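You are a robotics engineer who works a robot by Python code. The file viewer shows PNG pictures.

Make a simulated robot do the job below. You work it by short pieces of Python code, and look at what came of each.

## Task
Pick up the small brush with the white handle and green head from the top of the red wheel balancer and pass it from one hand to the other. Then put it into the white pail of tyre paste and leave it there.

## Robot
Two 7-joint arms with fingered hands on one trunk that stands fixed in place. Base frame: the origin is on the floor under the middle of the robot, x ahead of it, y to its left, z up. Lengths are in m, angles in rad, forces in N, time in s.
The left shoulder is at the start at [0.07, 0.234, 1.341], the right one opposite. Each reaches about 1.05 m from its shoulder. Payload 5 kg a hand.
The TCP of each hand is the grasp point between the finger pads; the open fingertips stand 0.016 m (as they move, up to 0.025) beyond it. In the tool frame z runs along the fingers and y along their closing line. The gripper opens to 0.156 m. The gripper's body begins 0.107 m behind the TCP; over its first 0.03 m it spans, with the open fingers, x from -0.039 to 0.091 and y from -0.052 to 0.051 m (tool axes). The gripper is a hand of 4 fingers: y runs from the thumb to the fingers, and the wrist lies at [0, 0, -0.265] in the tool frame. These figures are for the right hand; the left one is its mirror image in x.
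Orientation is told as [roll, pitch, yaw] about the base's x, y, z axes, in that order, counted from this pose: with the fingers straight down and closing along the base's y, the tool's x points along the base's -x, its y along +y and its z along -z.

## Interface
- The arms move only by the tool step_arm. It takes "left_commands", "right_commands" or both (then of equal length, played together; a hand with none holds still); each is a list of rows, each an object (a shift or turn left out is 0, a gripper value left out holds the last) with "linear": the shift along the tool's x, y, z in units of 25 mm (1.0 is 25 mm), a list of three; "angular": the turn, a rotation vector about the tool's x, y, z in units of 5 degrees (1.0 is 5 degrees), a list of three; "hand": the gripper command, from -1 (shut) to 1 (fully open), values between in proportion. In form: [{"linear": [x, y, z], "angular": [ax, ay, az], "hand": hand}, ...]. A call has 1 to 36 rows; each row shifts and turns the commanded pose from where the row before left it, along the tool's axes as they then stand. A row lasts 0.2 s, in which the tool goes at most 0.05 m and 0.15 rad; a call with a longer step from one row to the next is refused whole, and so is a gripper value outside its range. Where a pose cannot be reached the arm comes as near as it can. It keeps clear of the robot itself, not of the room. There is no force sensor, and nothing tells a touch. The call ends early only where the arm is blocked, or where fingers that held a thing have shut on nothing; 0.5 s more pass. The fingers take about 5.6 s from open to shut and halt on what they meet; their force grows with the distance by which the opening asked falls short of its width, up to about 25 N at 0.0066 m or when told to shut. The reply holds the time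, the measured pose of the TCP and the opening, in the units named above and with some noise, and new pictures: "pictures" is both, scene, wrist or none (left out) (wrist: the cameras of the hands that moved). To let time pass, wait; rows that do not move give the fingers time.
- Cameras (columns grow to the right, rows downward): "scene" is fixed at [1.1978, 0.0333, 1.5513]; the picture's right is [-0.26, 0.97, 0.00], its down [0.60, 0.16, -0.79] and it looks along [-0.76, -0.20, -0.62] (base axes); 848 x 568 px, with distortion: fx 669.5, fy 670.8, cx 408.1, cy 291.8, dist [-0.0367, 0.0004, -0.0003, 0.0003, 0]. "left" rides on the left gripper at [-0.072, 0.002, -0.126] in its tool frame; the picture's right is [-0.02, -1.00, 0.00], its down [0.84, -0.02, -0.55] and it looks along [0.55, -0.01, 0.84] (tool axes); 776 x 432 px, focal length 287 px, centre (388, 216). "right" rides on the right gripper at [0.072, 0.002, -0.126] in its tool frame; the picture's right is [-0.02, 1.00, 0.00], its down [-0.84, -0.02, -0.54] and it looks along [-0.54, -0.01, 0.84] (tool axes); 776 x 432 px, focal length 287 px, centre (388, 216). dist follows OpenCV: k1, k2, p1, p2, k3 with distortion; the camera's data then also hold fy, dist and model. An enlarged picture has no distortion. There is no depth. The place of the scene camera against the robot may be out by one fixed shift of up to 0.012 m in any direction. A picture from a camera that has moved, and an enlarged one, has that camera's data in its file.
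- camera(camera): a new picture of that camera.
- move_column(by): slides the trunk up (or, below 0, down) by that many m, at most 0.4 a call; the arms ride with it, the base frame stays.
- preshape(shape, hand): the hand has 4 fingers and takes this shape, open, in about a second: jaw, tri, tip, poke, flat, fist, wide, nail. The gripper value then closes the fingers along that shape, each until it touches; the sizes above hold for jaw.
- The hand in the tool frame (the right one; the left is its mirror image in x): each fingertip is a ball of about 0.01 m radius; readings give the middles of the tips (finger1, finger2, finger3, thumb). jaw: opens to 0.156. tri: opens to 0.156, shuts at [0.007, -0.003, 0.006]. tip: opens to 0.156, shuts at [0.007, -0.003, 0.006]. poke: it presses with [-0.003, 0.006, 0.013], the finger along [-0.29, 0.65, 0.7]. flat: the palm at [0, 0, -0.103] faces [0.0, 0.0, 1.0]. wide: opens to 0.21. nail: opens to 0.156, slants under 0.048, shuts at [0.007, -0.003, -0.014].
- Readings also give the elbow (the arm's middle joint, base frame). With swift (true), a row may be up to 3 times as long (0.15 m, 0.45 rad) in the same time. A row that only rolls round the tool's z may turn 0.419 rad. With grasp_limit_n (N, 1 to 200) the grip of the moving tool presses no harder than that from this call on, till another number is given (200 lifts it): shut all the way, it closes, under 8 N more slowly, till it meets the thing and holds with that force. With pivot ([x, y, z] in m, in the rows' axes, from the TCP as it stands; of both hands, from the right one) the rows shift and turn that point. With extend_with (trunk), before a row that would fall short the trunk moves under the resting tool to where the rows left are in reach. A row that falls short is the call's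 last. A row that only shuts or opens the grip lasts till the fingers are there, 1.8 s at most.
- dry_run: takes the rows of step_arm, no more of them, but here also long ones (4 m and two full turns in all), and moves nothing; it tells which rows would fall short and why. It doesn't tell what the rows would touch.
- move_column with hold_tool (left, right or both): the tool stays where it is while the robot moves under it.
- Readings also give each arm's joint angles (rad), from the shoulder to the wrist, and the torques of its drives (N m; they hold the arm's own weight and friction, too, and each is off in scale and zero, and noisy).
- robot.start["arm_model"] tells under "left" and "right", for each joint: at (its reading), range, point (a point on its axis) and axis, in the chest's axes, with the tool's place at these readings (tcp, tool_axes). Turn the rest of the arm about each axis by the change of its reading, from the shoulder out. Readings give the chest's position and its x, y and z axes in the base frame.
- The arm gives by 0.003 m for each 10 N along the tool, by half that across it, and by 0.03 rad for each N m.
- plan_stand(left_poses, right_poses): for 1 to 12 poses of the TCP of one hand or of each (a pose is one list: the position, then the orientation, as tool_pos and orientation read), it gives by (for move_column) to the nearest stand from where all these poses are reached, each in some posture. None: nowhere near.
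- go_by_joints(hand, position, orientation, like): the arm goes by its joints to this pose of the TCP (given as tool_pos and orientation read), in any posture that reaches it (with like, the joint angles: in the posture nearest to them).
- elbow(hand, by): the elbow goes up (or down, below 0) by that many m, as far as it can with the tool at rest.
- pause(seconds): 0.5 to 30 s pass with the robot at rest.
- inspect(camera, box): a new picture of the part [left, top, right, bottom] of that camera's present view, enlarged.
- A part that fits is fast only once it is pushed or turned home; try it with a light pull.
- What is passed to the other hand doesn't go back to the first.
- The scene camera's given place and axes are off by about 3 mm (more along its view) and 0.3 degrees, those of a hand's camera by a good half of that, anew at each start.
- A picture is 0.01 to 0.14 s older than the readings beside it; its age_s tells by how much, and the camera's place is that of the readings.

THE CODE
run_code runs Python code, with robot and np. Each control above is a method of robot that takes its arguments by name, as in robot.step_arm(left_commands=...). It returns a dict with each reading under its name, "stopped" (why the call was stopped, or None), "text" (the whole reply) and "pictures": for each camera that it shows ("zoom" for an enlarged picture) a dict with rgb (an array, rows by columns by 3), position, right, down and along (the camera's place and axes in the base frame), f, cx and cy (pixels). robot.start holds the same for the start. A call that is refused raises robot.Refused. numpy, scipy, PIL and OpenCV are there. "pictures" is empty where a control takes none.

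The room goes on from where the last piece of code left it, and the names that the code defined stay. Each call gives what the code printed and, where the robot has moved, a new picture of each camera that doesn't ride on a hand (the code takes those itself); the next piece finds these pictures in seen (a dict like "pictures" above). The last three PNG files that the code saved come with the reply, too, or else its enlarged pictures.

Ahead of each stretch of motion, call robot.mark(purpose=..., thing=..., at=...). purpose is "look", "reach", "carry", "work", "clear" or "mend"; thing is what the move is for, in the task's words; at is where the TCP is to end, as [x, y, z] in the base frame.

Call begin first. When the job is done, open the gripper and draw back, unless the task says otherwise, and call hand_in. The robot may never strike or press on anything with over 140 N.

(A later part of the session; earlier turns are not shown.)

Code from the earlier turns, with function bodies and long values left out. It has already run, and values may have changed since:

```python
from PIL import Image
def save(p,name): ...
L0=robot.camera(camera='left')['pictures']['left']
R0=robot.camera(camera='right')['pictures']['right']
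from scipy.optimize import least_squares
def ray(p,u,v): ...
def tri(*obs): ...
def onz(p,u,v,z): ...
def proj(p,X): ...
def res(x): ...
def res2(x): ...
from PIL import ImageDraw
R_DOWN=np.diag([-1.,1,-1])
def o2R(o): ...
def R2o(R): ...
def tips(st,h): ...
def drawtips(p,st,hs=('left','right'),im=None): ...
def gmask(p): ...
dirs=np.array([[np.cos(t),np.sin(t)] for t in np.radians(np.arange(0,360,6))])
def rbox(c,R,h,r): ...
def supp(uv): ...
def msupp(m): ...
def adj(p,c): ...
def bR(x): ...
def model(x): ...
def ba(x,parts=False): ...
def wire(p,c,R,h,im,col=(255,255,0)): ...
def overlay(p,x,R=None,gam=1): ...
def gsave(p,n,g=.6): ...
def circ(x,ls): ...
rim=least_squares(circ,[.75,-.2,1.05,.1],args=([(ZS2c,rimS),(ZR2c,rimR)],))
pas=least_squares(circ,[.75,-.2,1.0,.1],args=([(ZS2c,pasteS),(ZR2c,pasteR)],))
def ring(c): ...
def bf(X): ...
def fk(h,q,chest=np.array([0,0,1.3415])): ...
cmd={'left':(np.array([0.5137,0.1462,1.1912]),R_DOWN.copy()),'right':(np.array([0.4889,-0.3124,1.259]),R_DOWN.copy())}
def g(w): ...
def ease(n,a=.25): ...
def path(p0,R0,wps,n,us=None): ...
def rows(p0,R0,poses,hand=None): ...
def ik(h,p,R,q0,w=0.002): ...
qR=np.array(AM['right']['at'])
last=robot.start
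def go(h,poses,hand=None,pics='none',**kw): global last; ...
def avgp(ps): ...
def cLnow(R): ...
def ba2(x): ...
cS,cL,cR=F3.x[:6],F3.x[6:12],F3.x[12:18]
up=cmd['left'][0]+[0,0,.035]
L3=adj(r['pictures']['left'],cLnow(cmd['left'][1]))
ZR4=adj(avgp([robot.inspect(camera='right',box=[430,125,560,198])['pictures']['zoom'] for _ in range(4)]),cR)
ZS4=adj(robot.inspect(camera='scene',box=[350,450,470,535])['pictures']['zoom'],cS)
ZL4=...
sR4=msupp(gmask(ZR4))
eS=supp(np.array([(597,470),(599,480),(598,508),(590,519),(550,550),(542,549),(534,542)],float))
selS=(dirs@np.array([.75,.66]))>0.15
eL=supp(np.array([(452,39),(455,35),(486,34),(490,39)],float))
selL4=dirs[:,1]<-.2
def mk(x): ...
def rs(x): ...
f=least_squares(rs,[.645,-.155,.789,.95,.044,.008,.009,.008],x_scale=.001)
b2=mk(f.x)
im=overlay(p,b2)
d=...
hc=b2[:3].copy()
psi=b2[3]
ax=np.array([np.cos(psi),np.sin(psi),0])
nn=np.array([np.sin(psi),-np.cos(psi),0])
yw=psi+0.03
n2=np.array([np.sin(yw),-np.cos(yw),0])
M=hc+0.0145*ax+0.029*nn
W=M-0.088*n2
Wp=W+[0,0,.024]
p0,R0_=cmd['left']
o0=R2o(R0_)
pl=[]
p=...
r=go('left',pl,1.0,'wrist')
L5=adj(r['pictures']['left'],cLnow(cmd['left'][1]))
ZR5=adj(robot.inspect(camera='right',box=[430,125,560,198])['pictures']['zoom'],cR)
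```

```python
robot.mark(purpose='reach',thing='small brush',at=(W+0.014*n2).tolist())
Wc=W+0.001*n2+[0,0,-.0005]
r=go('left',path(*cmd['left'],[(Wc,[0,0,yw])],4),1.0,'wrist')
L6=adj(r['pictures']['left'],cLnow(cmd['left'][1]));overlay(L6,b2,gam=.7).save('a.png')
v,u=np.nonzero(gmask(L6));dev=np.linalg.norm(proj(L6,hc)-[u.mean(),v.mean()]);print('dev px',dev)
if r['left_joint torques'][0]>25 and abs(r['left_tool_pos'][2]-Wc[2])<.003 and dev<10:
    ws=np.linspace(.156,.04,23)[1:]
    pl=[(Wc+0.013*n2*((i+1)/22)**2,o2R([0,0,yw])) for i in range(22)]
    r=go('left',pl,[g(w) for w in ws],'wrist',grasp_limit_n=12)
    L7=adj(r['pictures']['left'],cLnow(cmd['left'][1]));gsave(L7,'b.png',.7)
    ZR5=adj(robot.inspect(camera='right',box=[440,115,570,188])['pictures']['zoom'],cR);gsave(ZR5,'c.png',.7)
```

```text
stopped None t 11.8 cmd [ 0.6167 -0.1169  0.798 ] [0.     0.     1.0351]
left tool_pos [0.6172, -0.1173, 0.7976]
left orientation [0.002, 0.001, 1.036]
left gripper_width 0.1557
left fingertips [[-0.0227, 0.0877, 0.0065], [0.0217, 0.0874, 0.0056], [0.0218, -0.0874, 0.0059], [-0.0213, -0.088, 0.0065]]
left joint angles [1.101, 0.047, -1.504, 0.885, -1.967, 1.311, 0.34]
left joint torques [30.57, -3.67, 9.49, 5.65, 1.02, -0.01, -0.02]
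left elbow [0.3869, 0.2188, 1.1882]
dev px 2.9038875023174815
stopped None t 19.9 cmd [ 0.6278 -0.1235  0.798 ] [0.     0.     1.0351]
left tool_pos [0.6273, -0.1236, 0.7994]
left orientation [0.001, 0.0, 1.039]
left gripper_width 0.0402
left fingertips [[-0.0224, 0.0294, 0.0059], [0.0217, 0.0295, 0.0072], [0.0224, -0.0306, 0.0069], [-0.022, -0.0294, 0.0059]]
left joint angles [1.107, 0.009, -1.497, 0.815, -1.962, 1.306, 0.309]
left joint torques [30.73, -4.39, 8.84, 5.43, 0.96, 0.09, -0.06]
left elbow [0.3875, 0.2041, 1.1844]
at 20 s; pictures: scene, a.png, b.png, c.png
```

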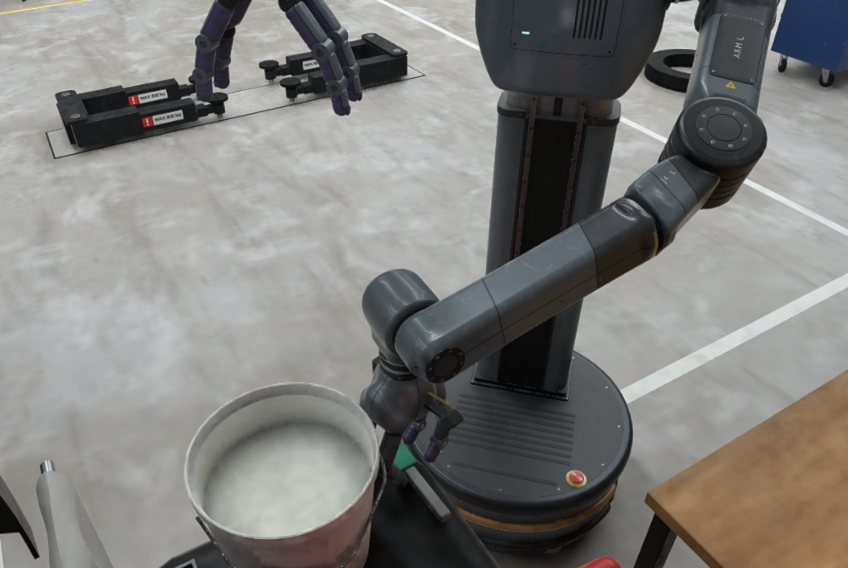

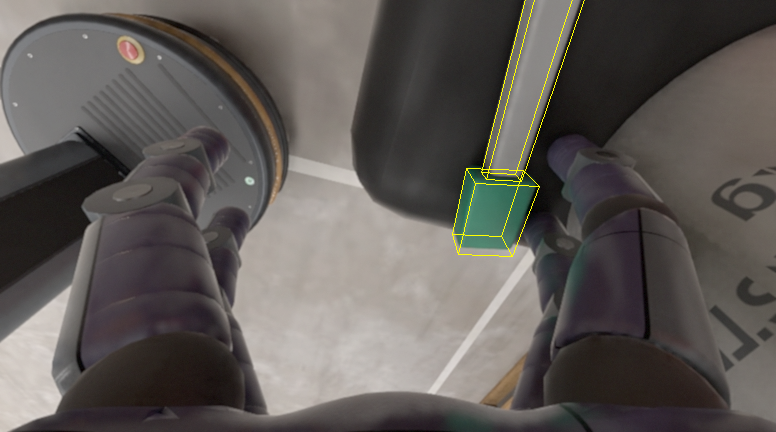

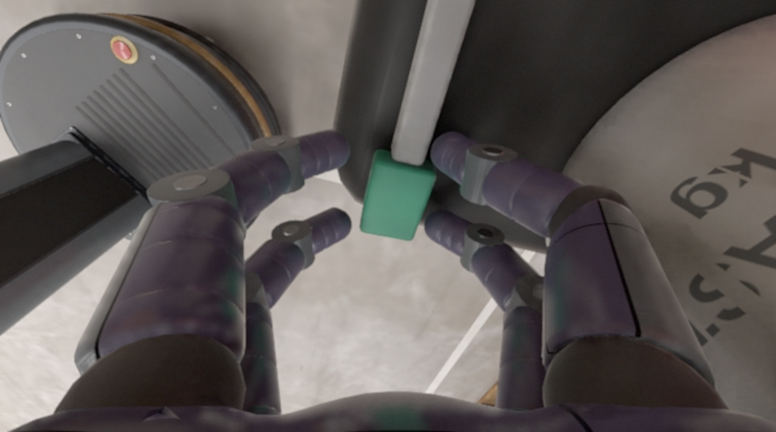

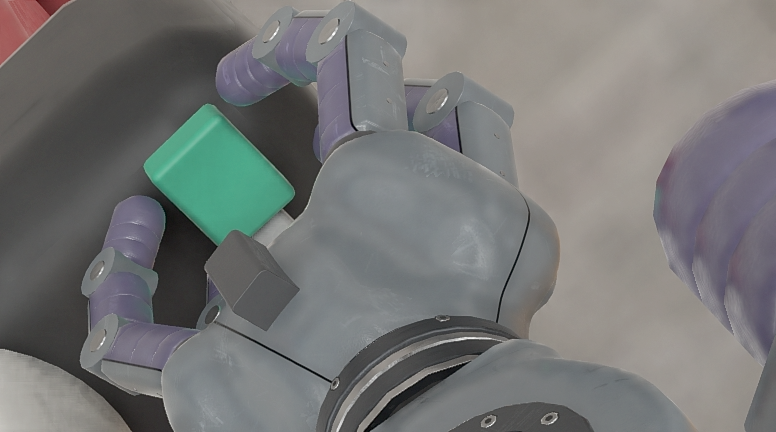

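```python
ZL7=adj(robot.inspect(camera='left',box=[290,110,510,250])['pictures']['zoom'],cLnow(cmd['left'][1]))
ZS7=adj(robot.inspect(camera='scene',box=[370,440,490,530])['pictures']['zoom'],cS)
s7=msupp(gmask(ZL7))
def mk2(x): return np.array([x[0],x[1],.789,x[2],.0228,.016,.0095,.0455,.0085,.007,0.0015,0,.0035])
eh=[(428,0),(475,0),(391,153),(424,160)]
def rs(x):
    a,h=model(mk2(x));n_=np.array([np.sin(x[2]),-np.cos(x[2])])
    e=[(onz(L7,*q,.795)[:2]-x[:2])@n_ for q in eh]
    return np.r_[(supp(proj(ZL7,a))-s7)/6,(e[0]+e[1])/.0005,(e[2]+e[3])/.001]
f=least_squares(rs,[.625,-.13,.85],x_scale=.001);b3=mk2(f.x);print(f.x,np.std(f.fun))
pm=np.array(last['left_tool_pos']);Rm=o2R(last['left_orientation']);print('head in tool',Rm.T@(b3[:3]-pm))
overlay(ZL7,b3,gam=.7).save('a.png');overlay(ZS7,b3,gam=.7).save('b.png');overlay(ZR5,b3,gam=.7).save('c.png')
```

```text
[ 0.6264 -0.1286  0.8353] 0.8212564265685369
head in tool [ 0.0048 -0.0018  0.0104]
at 20 s; pictures: a.png, b.png, c.png
```

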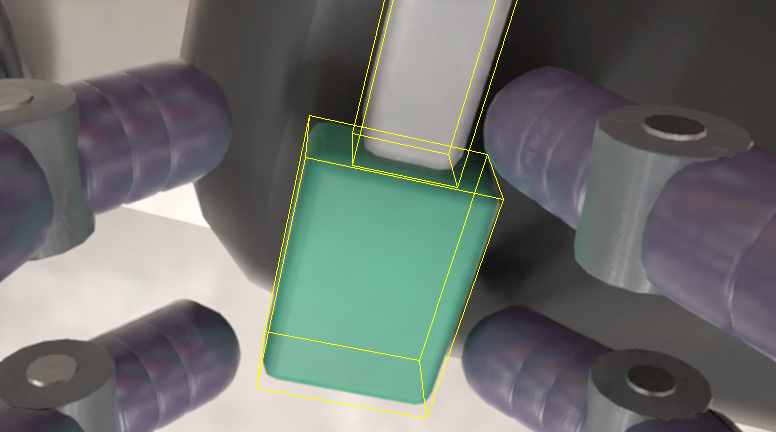

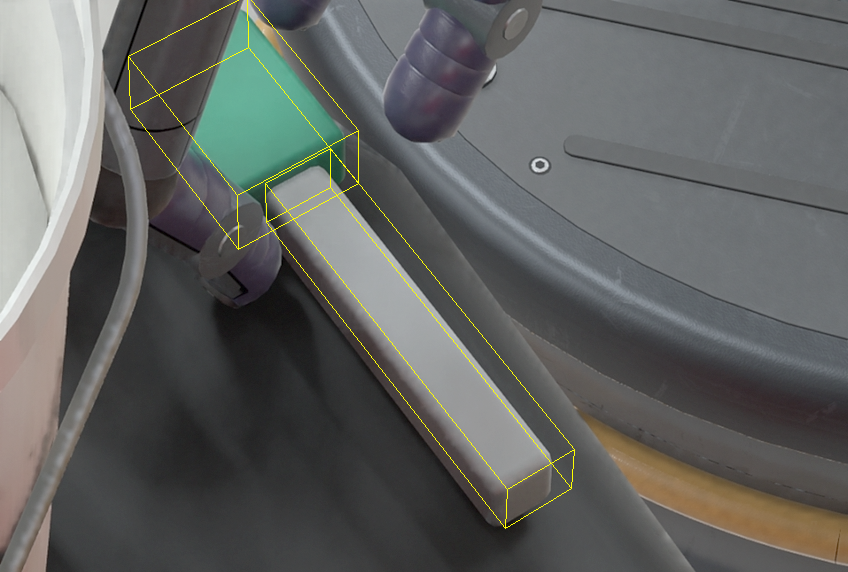

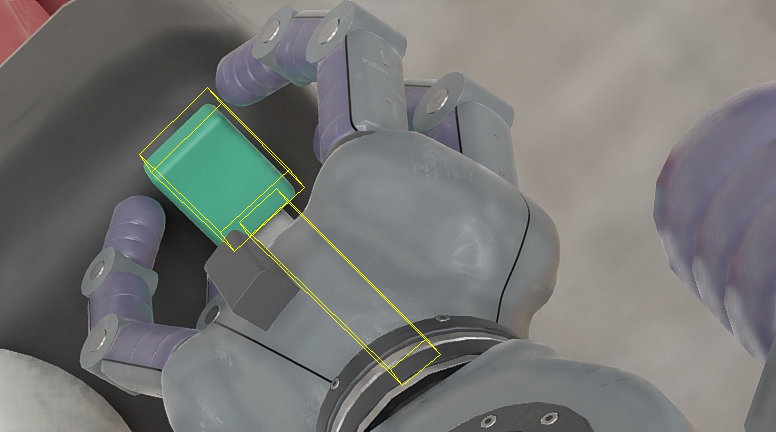

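```python
hc=b3[:3].copy();psi=b3[3];ax=np.array([np.cos(psi),np.sin(psi),0]);nn=np.array([np.sin(psi),-np.cos(psi),0])
G=hc+0.0135*ax;G[2]=0.7975
robot.mark(purpose='reach',thing='small brush',at=G.tolist())
pl=path(*cmd['left'],[(G,[0,0,psi])],3);pl+=[pl[-1]]
r=go('left',pl,[g(.04),g(.04),g(.036),-1],'wrist',grasp_limit_n=15)
gsave(r['pictures']['left'],'a.png',.7)
gsave(robot.inspect(camera='left',box=[290,110,510,250])['pictures']['zoom'],'b.png',.7)
gsave(robot.inspect(camera='scene',box=[370,440,490,530])['pictures']['zoom'],'c.png',.7)
```

```text
stopped None t 21.8 cmd [ 0.6355 -0.1186  0.7975] [0.     0.     0.8353]
left tool_pos [0.6348, -0.1171, 0.7959]
left orientation [-0.001, 0.002, 0.839]
left gripper_width 0.0275
left fingertips [[-0.0217, 0.0134, 0.0023], [0.0219, 0.0231, 0.004], [0.0214, -0.0228, 0.0047], [-0.0219, -0.0164, 0.0037]]
left joint angles [1.114, 0.003, -1.504, 0.784, -1.946, 1.295, 0.084]
left joint torques [30.47, -5.12, 9.28, 4.83, 1.06, 0.09, -0.04]
left elbow [0.3866, 0.2014, 1.1878]
at 22 s; pictures: scene, a.png, b.png, c.png
```

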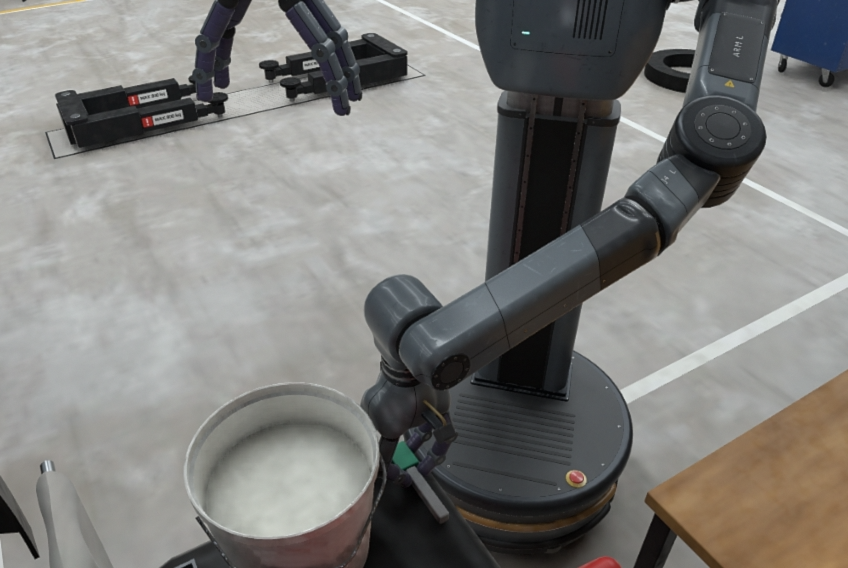

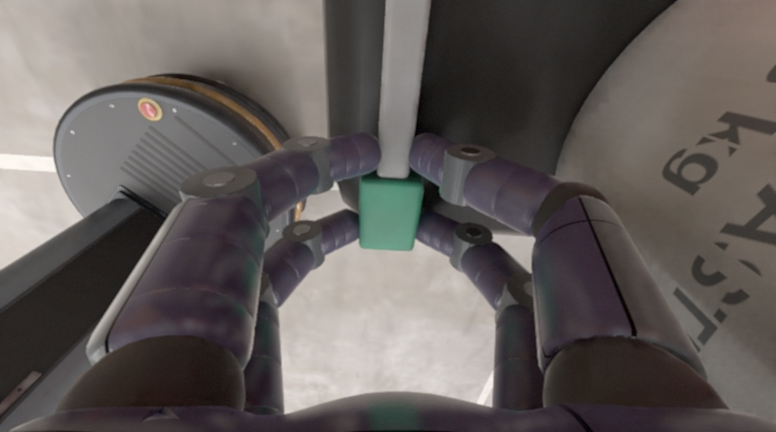

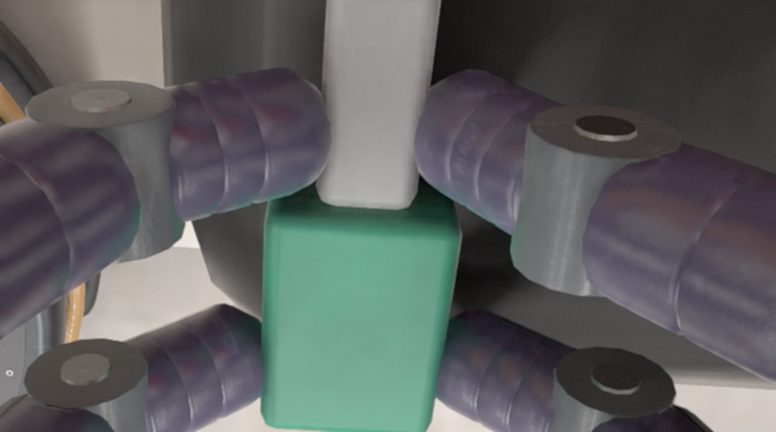

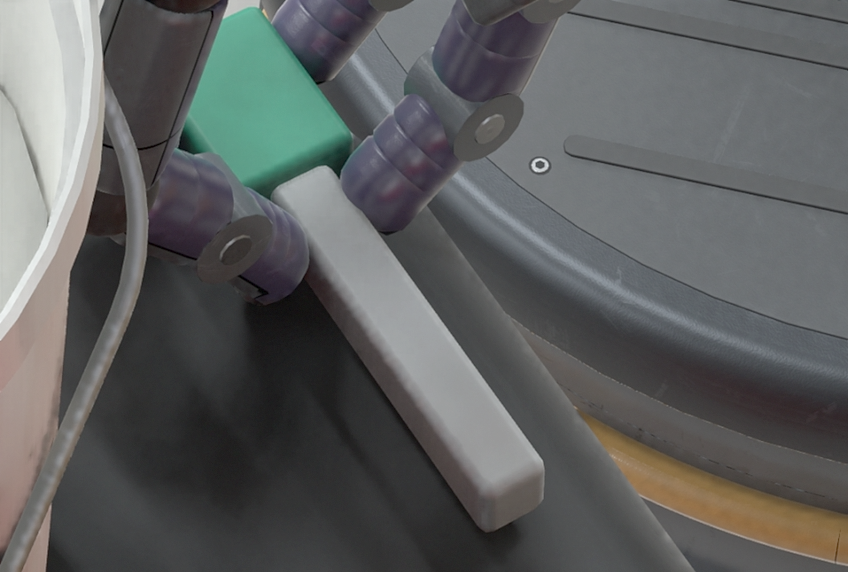

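```python
def gc(p): v,u=np.nonzero(gmask(p));return np.array([u.mean(),v.mean(),len(u)**.5])
c0=gc(r['pictures']['left'])
H=np.array([.575,-.07,1.11]);oH=[-np.pi/2,0,0]
lift=G+[0,0,.035]-0.012*nn
pl1=path(*cmd['left'],[(G+[0,0,.012]-.001*nn,[0,0,psi]),(lift,[0,0,psi])],4)
pl2=path(*pl1[-1],[(G+[0,0,.13]-0.04*nn,[-.35,0,psi*.75]),(H,oH)],18)
t=robot.dry_run(left_commands=rows(*cmd['left'],pl1+pl2))['text'];print(t)
print(max(np.linalg.norm(x['angular']) for x in rows(*pl1[-1],pl2))*np.radians(5))
if t.startswith('every'):
    robot.mark(purpose='carry',thing='small brush',at=H.tolist())
    r=go('left',pl1,None,'wrist');c1=gc(r['pictures']['left']);print(c0,c1)
    if np.abs(c1-c0).max()<4:
        r=go('left',pl2,None,'wrist');print(gc(r['pictures']['left']))
    gsave(r['pictures']['left'],'a.png',.7)
    gsave(robot.camera(camera='right')['pictures']['right'],'b.png',.8)
```

```text
every row is in reach
left fingertips at the last pose, as now bent (base frame): [[0.597, -0.073, 1.097], [0.553, -0.075, 1.087], [0.553, -0.075, 1.133], [0.597, -0.074, 1.127]]
0.13145326284091446
stopped None t 23.2 cmd [ 0.6266 -0.1105  0.8325] [0.     0.     0.8353]
left tool_pos [0.6263, -0.111, 0.8318]
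left orientation [-0.001, 0.002, 0.839]
left gripper_width 0.0275
left fingertips [[-0.0217, 0.0134, 0.0023], [0.0219, 0.0231, 0.004], [0.0214, -0.0228, 0.0047], [-0.0219, -0.0164, 0.0037]]
left joint angles [1.15, 0.08, -1.501, 0.935, -1.932, 1.351, 0.147]
left joint torques [30.4, -3.34, 10.21, 4.59, 1.24, 0.15, -0.11]
left elbow [0.3939, 0.2276, 1.1992]
[388.7276 213.2154  64.0625] [388.9765 213.6002  63.2456]
stopped None t 27.3 cmd [ 0.575 -0.07   1.11 ] [-1.5708  0.     -0.    ]
left tool_pos [0.5757, -0.0695, 1.1102]
left orientation [-1.571, 0.001, 0.002]
left gripper_width 0.0278
left fingertips [[-0.0217, 0.0134, 0.0023], [0.0219, 0.0231, 0.004], [0.0217, -0.0219, 0.0053], [-0.0219, -0.0164, 0.0037]]
left joint angles [0.482, 0.677, -0.841, 1.623, -0.717, 0.908, -1.658]
left joint torques [22.41, 4.65, 10.62, 10.63, 1.24, 0.2, -0.09]
left elbow [0.2233, 0.4324, 1.0947]
[388.4963 214.6483  61.6604]
at 27 s; pictures: scene, a.png, b.png
```

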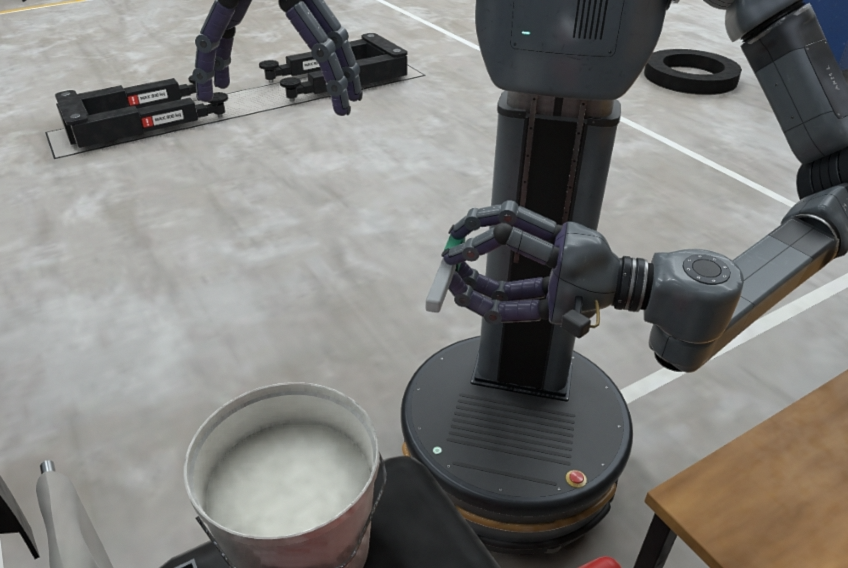

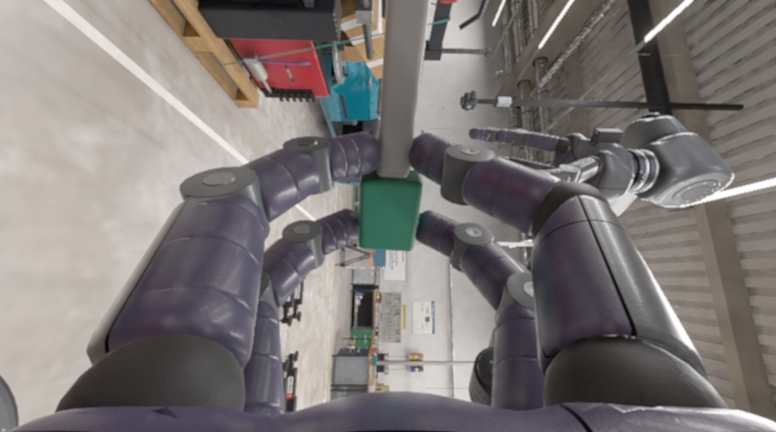

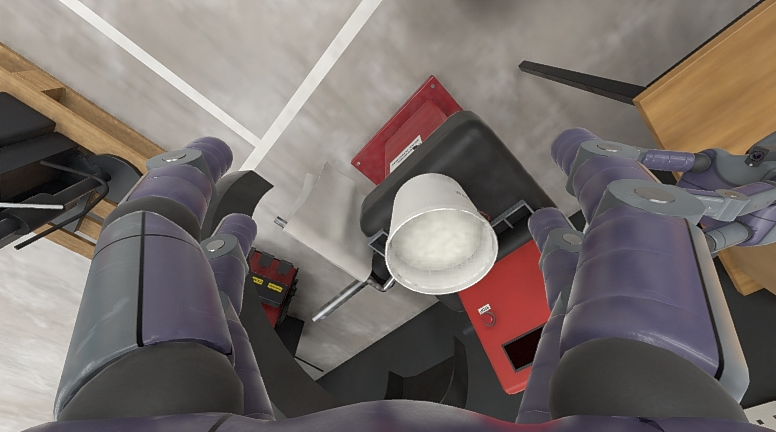

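```python
G2=H+[.069,-.012,0]
mid=np.array([.60,-.265,1.15]);omid=[1.15,0,-.03]
q,e=ik('right',mid,o2R(omid),np.array([.5,.9,-.7,1.5,-.7,1.3,1.5]));print(q,e)
for t in np.linspace(0,1,6):
    P_,R_,J=fk('right',qR+(q-qR)*t);print('   ',P_,R2o(R_),J[3])
robot.mark(purpose='reach',thing='small brush',at=G2.tolist())
r=robot.go_by_joints(hand='right',position=mid.tolist(),orientation=omid,like=q.tolist());last=r
print(r['text'])
cmd['right']=(mid.copy(),o2R(omid))
pre2=G2+[0.002,-.04,0]
pr=path(*cmd['right'],[(G2+[-.008,-.10,.008],[1.48,0,0]),(pre2,[np.pi/2,0,0])],16)
pt=pr[3::4]+[(G2,o2R([np.pi/2,0,0]))]
pt+=path(*pt[-1],[(G2+[.04,-.08,0],[np.pi/2-.3,0,0]),(np.array([.8,-.22,1.02]),[0,0,0]),(np.array([.8,-.22,.925]),[0,0,0])],20)
print(robot.dry_run(right_commands=rows(*cmd['right'],pt))['text'])
if r['stopped'] is None and np.linalg.norm(np.array(r['right_tool_pos'])-mid)<.006:
    r=go('right',pr,g(.05),'wrist');gsave(r['pictures']['right'],'a.png',.8)
    gsave(robot.camera(camera='left')['pictures']['left'],'b.png',.8)
    ZS8=adj(robot.inspect(camera='scene',box=[370,210,520,340])['pictures']['zoom'],cS);drawtips(ZS8,r).save('c.png')
```

```text
[ 0.557   1.1933 -0.6182  1.4693 -0.7313  1.4113  1.5786] 3.422930833785012e-06
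    [ 0.4885 -0.3127  1.2593] [ 0.     -0.0002 -0.0001] [ 0.1142 -0.5122  1.5536]
    [ 0.5063 -0.348   1.2569] [ 0.2537 -0.0235 -0.0895] [ 0.0927 -0.5519  1.4922]
    [ 0.5247 -0.3662  1.2382] [ 0.5053 -0.0227 -0.1388] [ 0.0874 -0.5766  1.4228]
    [ 0.5469 -0.3605  1.2088] [ 0.744  -0.0102 -0.1442] [ 0.0995 -0.5851  1.3517]
    [ 0.5733 -0.3268  1.1767] [ 0.9615  0.001  -0.1063] [ 0.1282 -0.5771  1.2857]
    [ 0.6   -0.265  1.15 ] [ 1.15 -0.   -0.03] [ 0.1704 -0.5532  1.2308]
t: 31.0
left_tool_pos: [0.5758, -0.0695, 1.1102]
left_orientation: [-1.57, 0.001, 0.003]
left_gripper_width: 0.0278
left_shape: jaw
left_fingertips: [[-0.0217, 0.0134, 0.0023], [0.0219, 0.0231, 0.004], [0.0217, -0.0219, 0.0053], [-0.0219, -0.0164, 0.0037]]
left_joint angles: [0.482, 0.677, -0.841, 1.623, -0.719, 0.908, -1.658]
left_joint torques: [21.16, 3.99, 10.55, 10.45, 1.26, 0.34, -0.19]
left_elbow: [0.2181, 0.437, 1.091]
right_tool_pos: [0.5996, -0.2647, 1.15]
right_orientation: [1.146, 0.002, -0.031]
right_gripper_width: 0.1557
right_shape: jaw
right_fingertips: [[0.0219, 0.0864, 0.0063], [-0.0226, 0.0875, 0.0052], [-0.022, -0.0871, 0.0061], [0.0219, -0.0876, 0.0052]]
right_joint angles: [0.557, 1.194, -0.616, 1.471, -0.735, 1.41, 1.583]
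right_joint torques: [19.92, 15.74, 13.55, 4.85, 2.05, -0.06, -0.01]
right_elbow: [0.1714, -0.551, 1.2323]
trunk travel left (down, up): [-0.727, 0.213]
chest position: [-0.0002, -0.0001, 1.3426]
chest axes: [[1.0, 0.0, -0.0001], [0.0, 1.0, 0.0001], [0.0001, -0.0001, 1.0]]
every row is in reach
right fingertips at the last pose, as now bent (base frame): [[0.778, -0.133, 0.919], [0.822, -0.133, 0.919], [0.822, -0.307, 0.919], [0.778, -0.307, 0.919]]
stopped None t 34.9 cmd [ 0.646 -0.122  1.11 ] [1.5708 0.     0.    ]
right tool_pos [0.6462, -0.122, 1.1105]
right orientation [1.575, -0.002, 0.002]
right gripper_width 0.0489
right fingertips [[0.0226, 0.0336, 0.0058], [-0.0222, 0.0346, 0.0054], [-0.0222, -0.0348, 0.006], [0.0219, -0.0339, 0.0061]]
right joint angles [0.534, 0.775, -0.684, 1.299, -0.606, 1.323, 1.408]
right joint torques [25.16, 9.93, 12.27, 8.53, 1.81, 0.26, 0.01]
right elbow [0.2263, -0.4649, 1.1264]
at 35 s; pictures: scene, a.png, b.png, c.png
```

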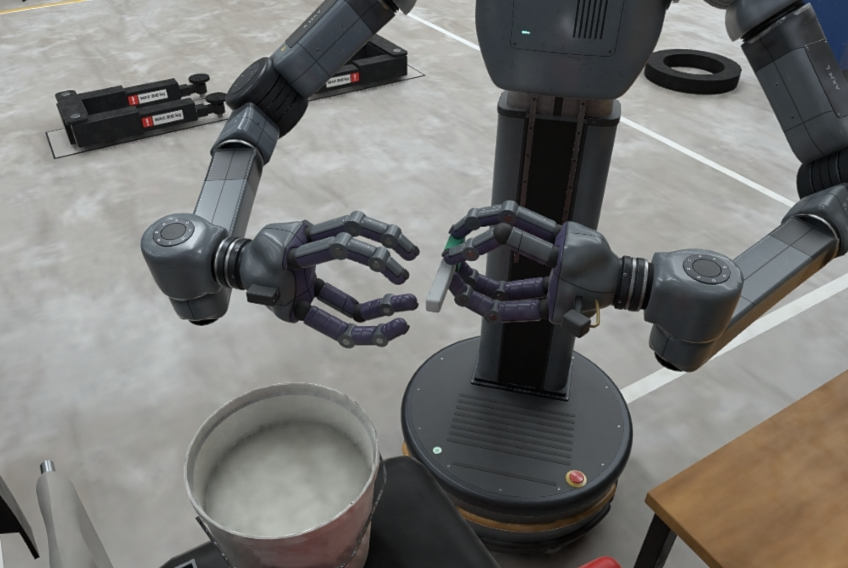

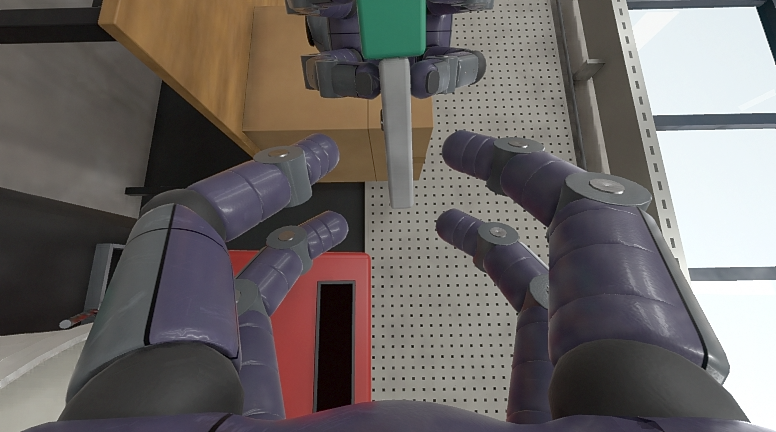

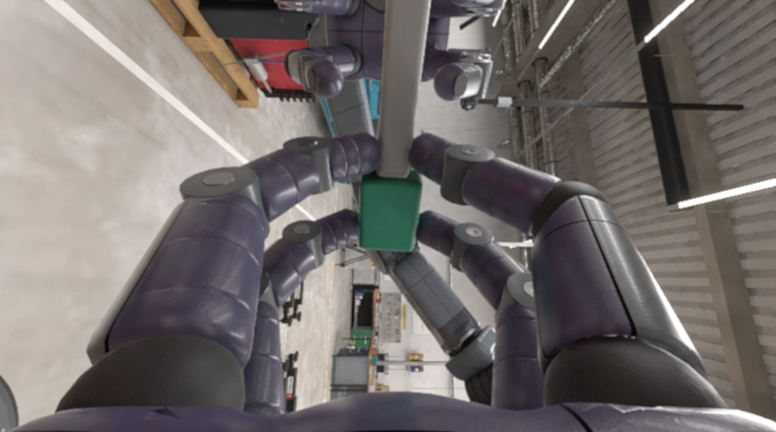

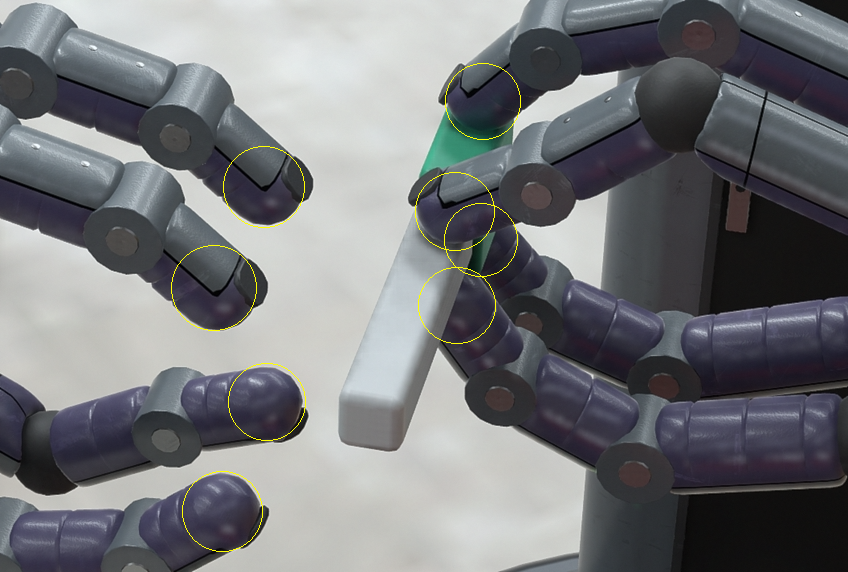

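```python
def cRnow(R): Q=R@R_DOWN.T;return np.r_[Q@cR[:3],Q@cR[3:]]
R8=adj(r['pictures']['right'],cRnow(cmd['right'][1]))
ZR8=adj(robot.inspect(camera='right',box=[280,10,520,230])['pictures']['zoom'],cRnow(cmd['right'][1]));drawtips(ZR8,r).save('a.png')
print(tri((R8,413,207.5),(ZS8,339,398)),tri((R8,390,207.5),(ZS8,340,443)))
for uv in((339,398),(404,403),(340,443),(401,450)):
    o,d=ray(ZS8,*uv);print(o+d*(.675-o[0])/d[0])
for uv in((380,59),(409,58),(361,57),(425,55),(413,207.5),(390,207.5)):
    o,d=ray(R8,*uv);print(o+d*(-.085-o[1])/d[1])
print(tips(r,'left'),tips(r,'right'))
```

```text
(array([ 0.6748, -0.0845,  1.1241]), [0.0006, 0.0006]) (array([ 0.674 , -0.0845,  1.1091]), [0.0001, 0.0001])
[ 0.675  -0.0847  1.1235]
[ 0.675  -0.069   1.1251]
[ 0.675  -0.0843  1.1098]
[ 0.675  -0.0694  1.1107]
[ 0.5865 -0.085   1.1057]
[ 0.5864 -0.085   1.1202]
[ 0.5854 -0.085   1.0962]
[ 0.5852 -0.085   1.1282]
[ 0.6739 -0.085   1.1245]
[ 0.6735 -0.085   1.1092]
[[ 0.5974 -0.0716  1.0966]
 [ 0.5538 -0.0734  1.0869]
 [ 0.554  -0.0748  1.1319]
 [ 0.5976 -0.073   1.1264]] [[ 0.6235 -0.1164  1.1441]
 [ 0.6683 -0.1167  1.1452]
 [ 0.6685 -0.1158  1.0758]
 [ 0.6244 -0.1158  1.0766]]
at 35 s; pictures: a.png
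```

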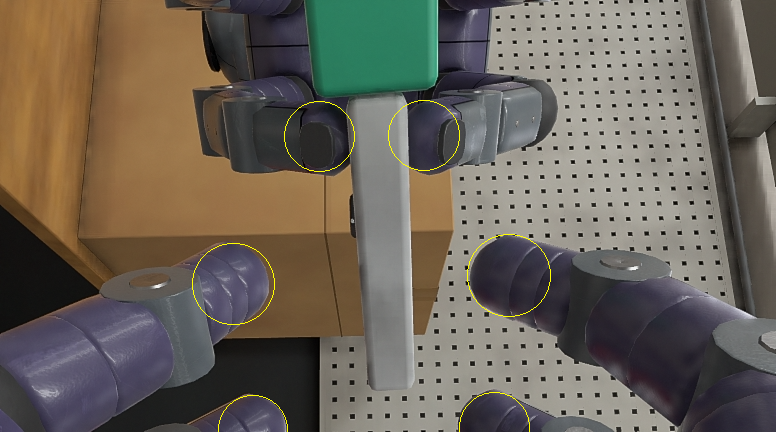

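```python
G2=np.array([.644,-.0812,1.1152]);o2=[np.pi/2,-.045,0]
robot.mark(purpose='reach',thing='small brush',at=G2.tolist())
c0=gc(robot.camera(camera='left')['pictures']['left'])
r=go('right',path(*cmd['right'],[(G2+[.0005,-.018,-.001],[np.pi/2,-.035,0]),(G2,o2)],6),g(.028),'wrist')
c1=gc(robot.camera(camera='left')['pictures']['left']);print(c0,c1)
gsave(r['pictures']['right'],'a.png',.8)
if np.abs(c1-c0).max()<3 and np.linalg.norm(np.array(r['right_tool_pos'])-G2)<.003:
    r=go('right',[cmd['right']],-1,'wrist',grasp_limit_n=15)
gsave(r['pictures']['right'],'b.png',.8)
ZS8=adj(robot.inspect(camera='scene',box=[370,210,520,340])['pictures']['zoom'],cS);save(ZS8,'c.png')
```

```text
stopped None t 36.6 cmd [ 0.644  -0.0812  1.1152] [ 1.5708 -0.045   0.    ]
right tool_pos [0.643, -0.0806, 1.1134]
right orientation [1.575, -0.042, 0.001]
right gripper_width 0.0276
right fingertips [[0.0221, 0.0243, 0.0061], [-0.0221, 0.0243, 0.0061], [-0.0221, -0.0239, 0.0069], [0.0226, -0.0226, 0.0069]]
right joint angles [0.538, 0.737, -0.702, 1.347, -0.637, 1.251, 1.4]
right joint torques [23.72, 8.5, 11.96, 9.02, 1.58, 0.19, 0.11]
right elbow [0.2329, -0.4542, 1.1229]
[388.6382 214.9183  62.6897] [388.4671 214.9556  62.7774]
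stopped None t 37.9 cmd [ 0.644  -0.0812  1.1152] [ 1.5708 -0.045   0.    ]
right tool_pos [0.6428, -0.0807, 1.1133]
right orientation [1.575, -0.042, 0.002]
right gripper_width 0.0099
right fingertips [[0.0222, 0.0162, 0.0057], [-0.0218, 0.0157, 0.0062], [-0.0227, -0.0126, 0.0063], [0.0224, -0.0144, 0.006]]
right joint angles [0.538, 0.737, -0.702, 1.347, -0.637, 1.251, 1.398]
right joint torques [24.7, 7.3, 10.96, 8.3, 1.73, 0.36, 0.05]
right elbow [0.2329, -0.4542, 1.1229]
at 38 s; pictures: scene, a.png, b.png, c.png
```

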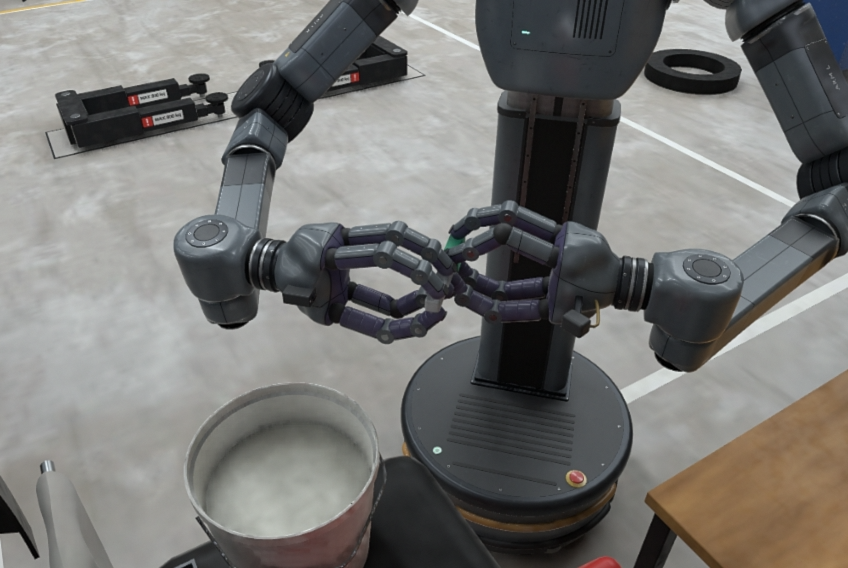

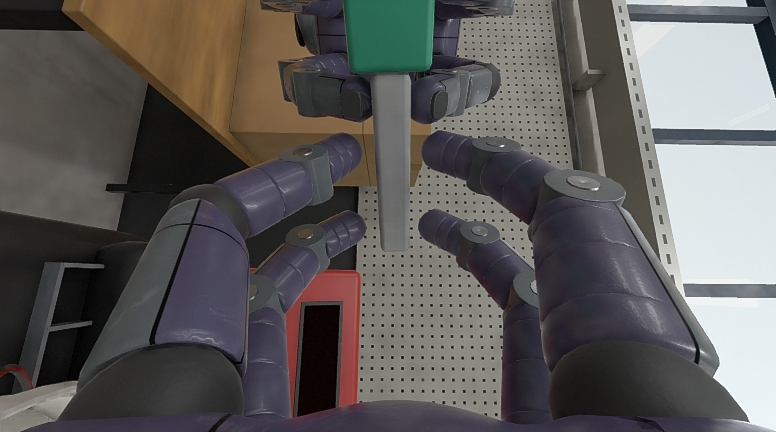

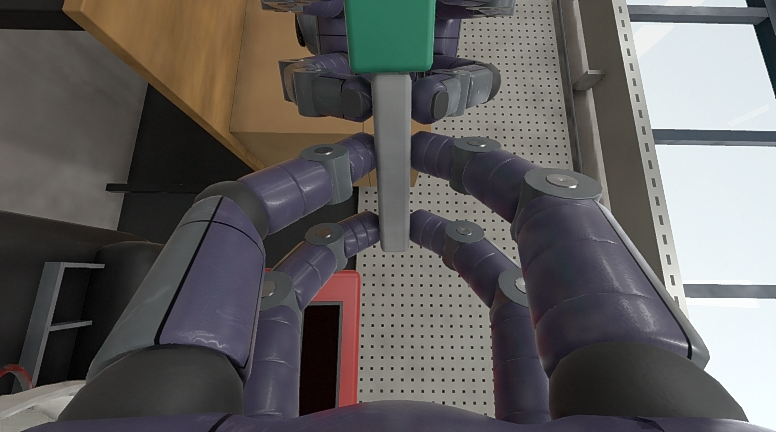

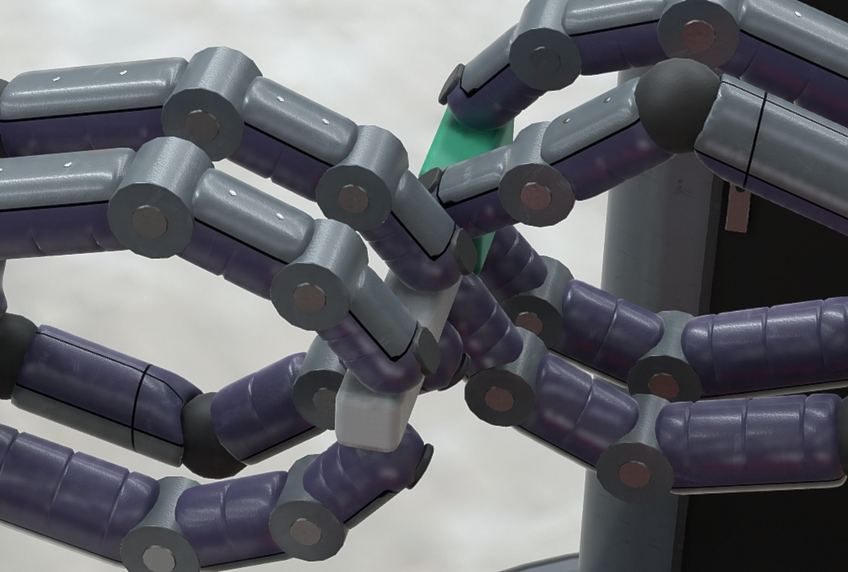

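```python
cr0=gc(r['pictures']['right'])
Lb=H+[-.03,.13,.01]
robot.mark(purpose='clear',thing='small brush',at=Lb.tolist())
pl=[cmd['left']]+path(*cmd['left'],[(H+[0,.035,0],oH),(Lb,oH)],7)
r=go('left',pl,[g(.05)]+[g(.08)]*7)
R9=robot.camera(camera='right')['pictures']['right'];print(cr0,gc(R9),r['right_gripper_width'],r['right_fingertips'],r['right_tool_pos'],r['right_orientation']);gsave(R9,'a.png',.8)
L9=adj(robot.inspect(camera='left',box=[288,0,488,130])['pictures']['zoom'],cLnow(cmd['left'][1]));gsave(L9,'b.png',.8)
ZS9=adj(robot.inspect(camera='scene',box=[370,210,520,340])['pictures']['zoom'],cS);save(ZS9,'c.png')
```

```text
stopped None t 40.7 cmd [0.545 0.06  1.12 ] [-1.5708  0.      0.    ]
left tool_pos [0.545, 0.061, 1.1202]
left orientation [-1.567, 0.001, 0.004]
left gripper_width 0.0795
left fingertips [[-0.0214, 0.0492, 0.0054], [0.022, 0.0494, 0.0054], [0.0221, -0.0485, 0.0061], [-0.0217, -0.0499, 0.0056]]
left joint angles [0.291, 0.949, -0.658, 1.74, -0.559, 1.056, -1.744]
left joint torques [19.34, 10.13, 11.28, 8.66, 1.3, 0.53, -0.16]
left elbow [0.1582, 0.5083, 1.1387]
[390.2283  34.9733  79.2843] [390.9186  34.5247  78.7718] 0.0099 [[0.0222, 0.0162, 0.0057], [-0.0218, 0.0157, 0.0062], [-0.0215, -0.0143, 0.0062], [0.0215, -0.0135, 0.007]] [0.6429, -0.0808, 1.1135] [1.574, -0.04, 0.001]
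at 41 s; pictures: scene, a.png, b.png, c.png
```

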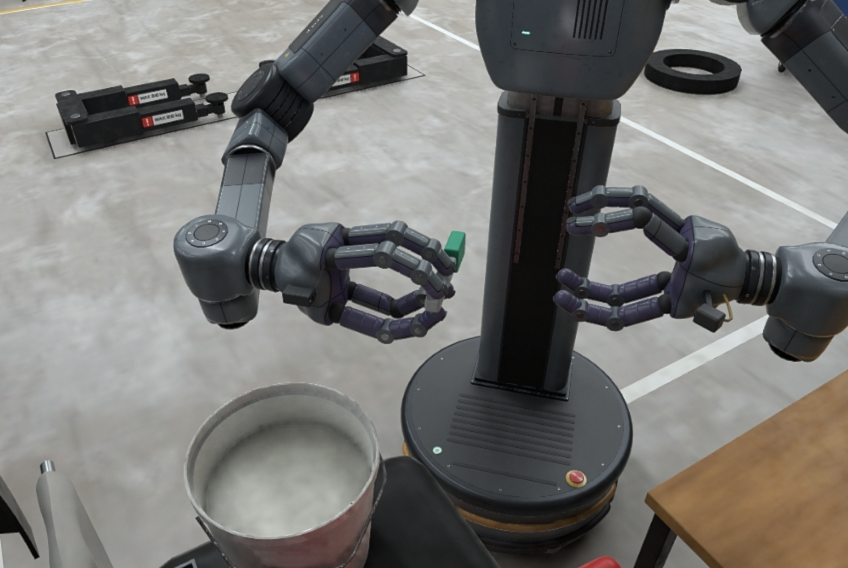

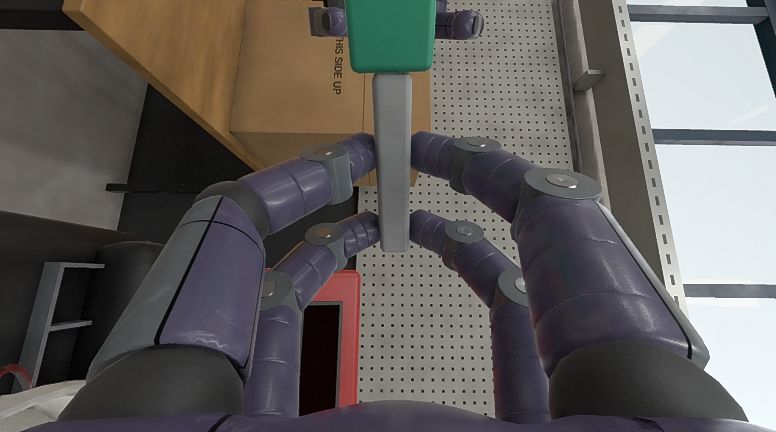

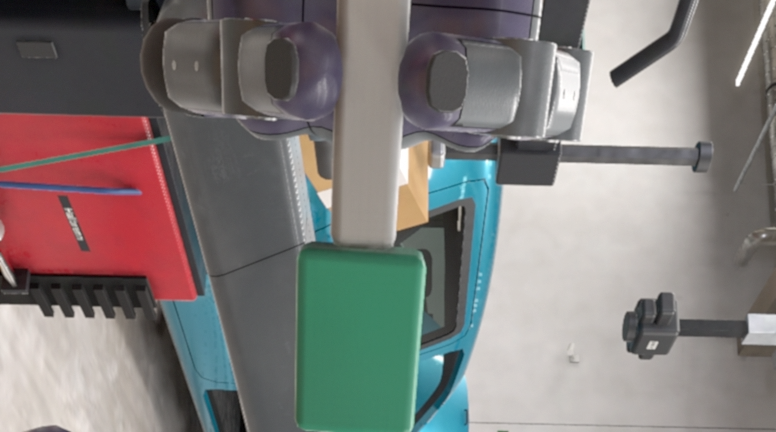

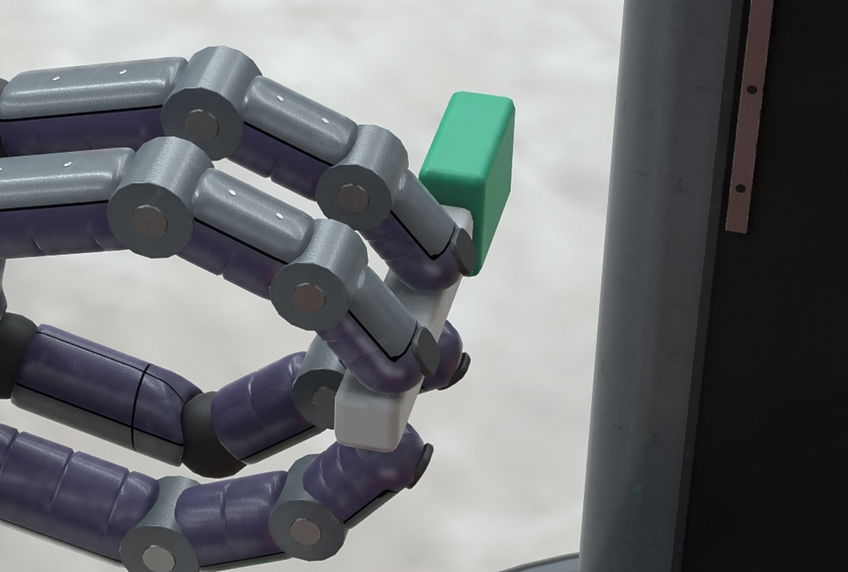

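```python
pm=np.array(r['right_tool_pos']);Rm=o2R(r['right_orientation'])
sS=msupp(gmask(ZS9));sL9=msupp(gmask(L9));selA=(dirs@np.array([-.7,.7]))<0.2;selB=dirs[:,1]<0.3
Rb=Rm@np.diag([-1.,1,-1])
def rs(x):
    a=rbox(x[:3],Rb,[.0228,.016,x[3]],.003);return np.r_[(supp(proj(ZS9,a))-sS)[selA],(supp(proj(L9,a))-sL9)[selB]]
f=least_squares(rs,[.563,-.077,1.112,.009],x_scale=.001);headT=Rm.T@(f.x[:3]-pm);print(f.x,headT,np.std(f.fun))
print('panel',onz(R0,513,394,1.08),onz(R0,461,293,.85))
C=np.array([.7825,-.220,.909]);oP=[0,-.11,0];RP=o2R(oP)
edge=headT+[.021,0,f.x[3]]
Pl=C+[.028,0,0];Pl[2]=C[2]-(RP@edge)[2];print('place',Pl)
pr=path(*cmd['right'],[(np.array([.795,-.21,1.035]),[.22,-.1,0]),(Pl+[0,0,.06],[0.02,-.11,0]),(Pl+[0,0,.02],oP)],22)
for p,R in pr[8:]:
    e=p+R@edge;print(p,round(np.linalg.norm(e[:2]-C[:2]),3),round(e[2],3))
print(max(np.linalg.norm(x['angular']) for x in rows(*cmd['right'],pr))*np.radians(5))
t=robot.dry_run(right_commands=rows(*cmd['right'],pr+[(Pl,RP),(Pl+[0,0,.06],RP),(Pl+[-.1,-.03,.2],RP)]))['text'];print(t)
ok=all((p+R@edge)[2]>.985 or np.linalg.norm((p+R@edge)[:2]-C[:2])<.082 for p,R in pr)
if t.startswith('every') and ok:
    robot.mark(purpose='carry',thing='small brush',at=Pl.tolist())
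    r=go('right',pr,None,'wrist')
    R10=adj(r['pictures']['right'],cRnow(RP));print(gc(R10))
    im=Image.fromarray(R10['rgb'].astype('uint8'));d=ImageDraw.Draw(im)
    for c in (rim.x,pas.x): d.line([tuple(q) for q in proj(R10,ring(c))],fill=(255,0,0))
    im.save('a.png')
    ZS10=adj(robot.inspect(camera='scene',box=[160,350,420,568])['pictures']['zoom'],cS);save(ZS10,'b.png')
```

```text
[ 0.5635 -0.0762  1.1128  0.0079] [0.0793 0.0025 0.0047] 1.9036570081723467
panel [ 1.0732 -0.0619  1.08  ] [ 1.0169 -0.1293  0.85  ]
place [ 0.8105 -0.22    0.9326]
[ 0.7257 -0.1555  1.0949] 0.174 1.082
[ 0.737  -0.1651  1.0883] 0.159 1.074
[ 0.7479 -0.1742  1.0809] 0.145 1.065
[ 0.7584 -0.1826  1.0726] 0.132 1.055
[ 0.7685 -0.1905  1.0636] 0.119 1.045
[ 0.7783 -0.198   1.054 ] 0.107 1.034
[ 0.7877 -0.2049  1.0436] 0.096 1.023
[ 0.797  -0.2114  1.0323] 0.085 1.01
[ 0.8071 -0.2179  1.0109] 0.074 0.988
[ 0.8105 -0.22    0.9904] 0.07 0.967
[ 0.8105 -0.22    0.9745] 0.07 0.951
[ 0.8105 -0.22    0.9625] 0.07 0.939
[ 0.8105 -0.22    0.9551] 0.07 0.932
[ 0.8105 -0.22    0.9526] 0.07 0.929
0.12485657726415367
every row is in reach
right fingertips at the last pose, as now bent (base frame): [[0.69, -0.234, 1.124], [0.733, -0.234, 1.129], [0.733, -0.264, 1.129], [0.69, -0.263, 1.124]]
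stopped None t 45.5 cmd [ 0.8105 -0.22    0.9526] [ 0.   -0.11  0.  ]
right tool_pos [0.8114, -0.2199, 0.9518]
right orientation [-0.002, -0.113, 0.001]
right gripper_width 0.0098
right fingertips [[0.0222, 0.0162, 0.0057], [-0.0218, 0.0157, 0.0062], [-0.0215, -0.0143, 0.0062], [0.0215, -0.0135, 0.007]]
right joint angles [1.325, 0.487, -1.381, 0.775, -1.806, 1.36, 1.852]
right joint torques [34.38, 1.23, 10.18, 3.17, 1.21, -0.19, 0.04]
right elbow [0.3864, -0.3681, 1.2696]
[390.7752  34.6621  78.4984]
at 46 s; pictures: scene, a.png, b.png
```

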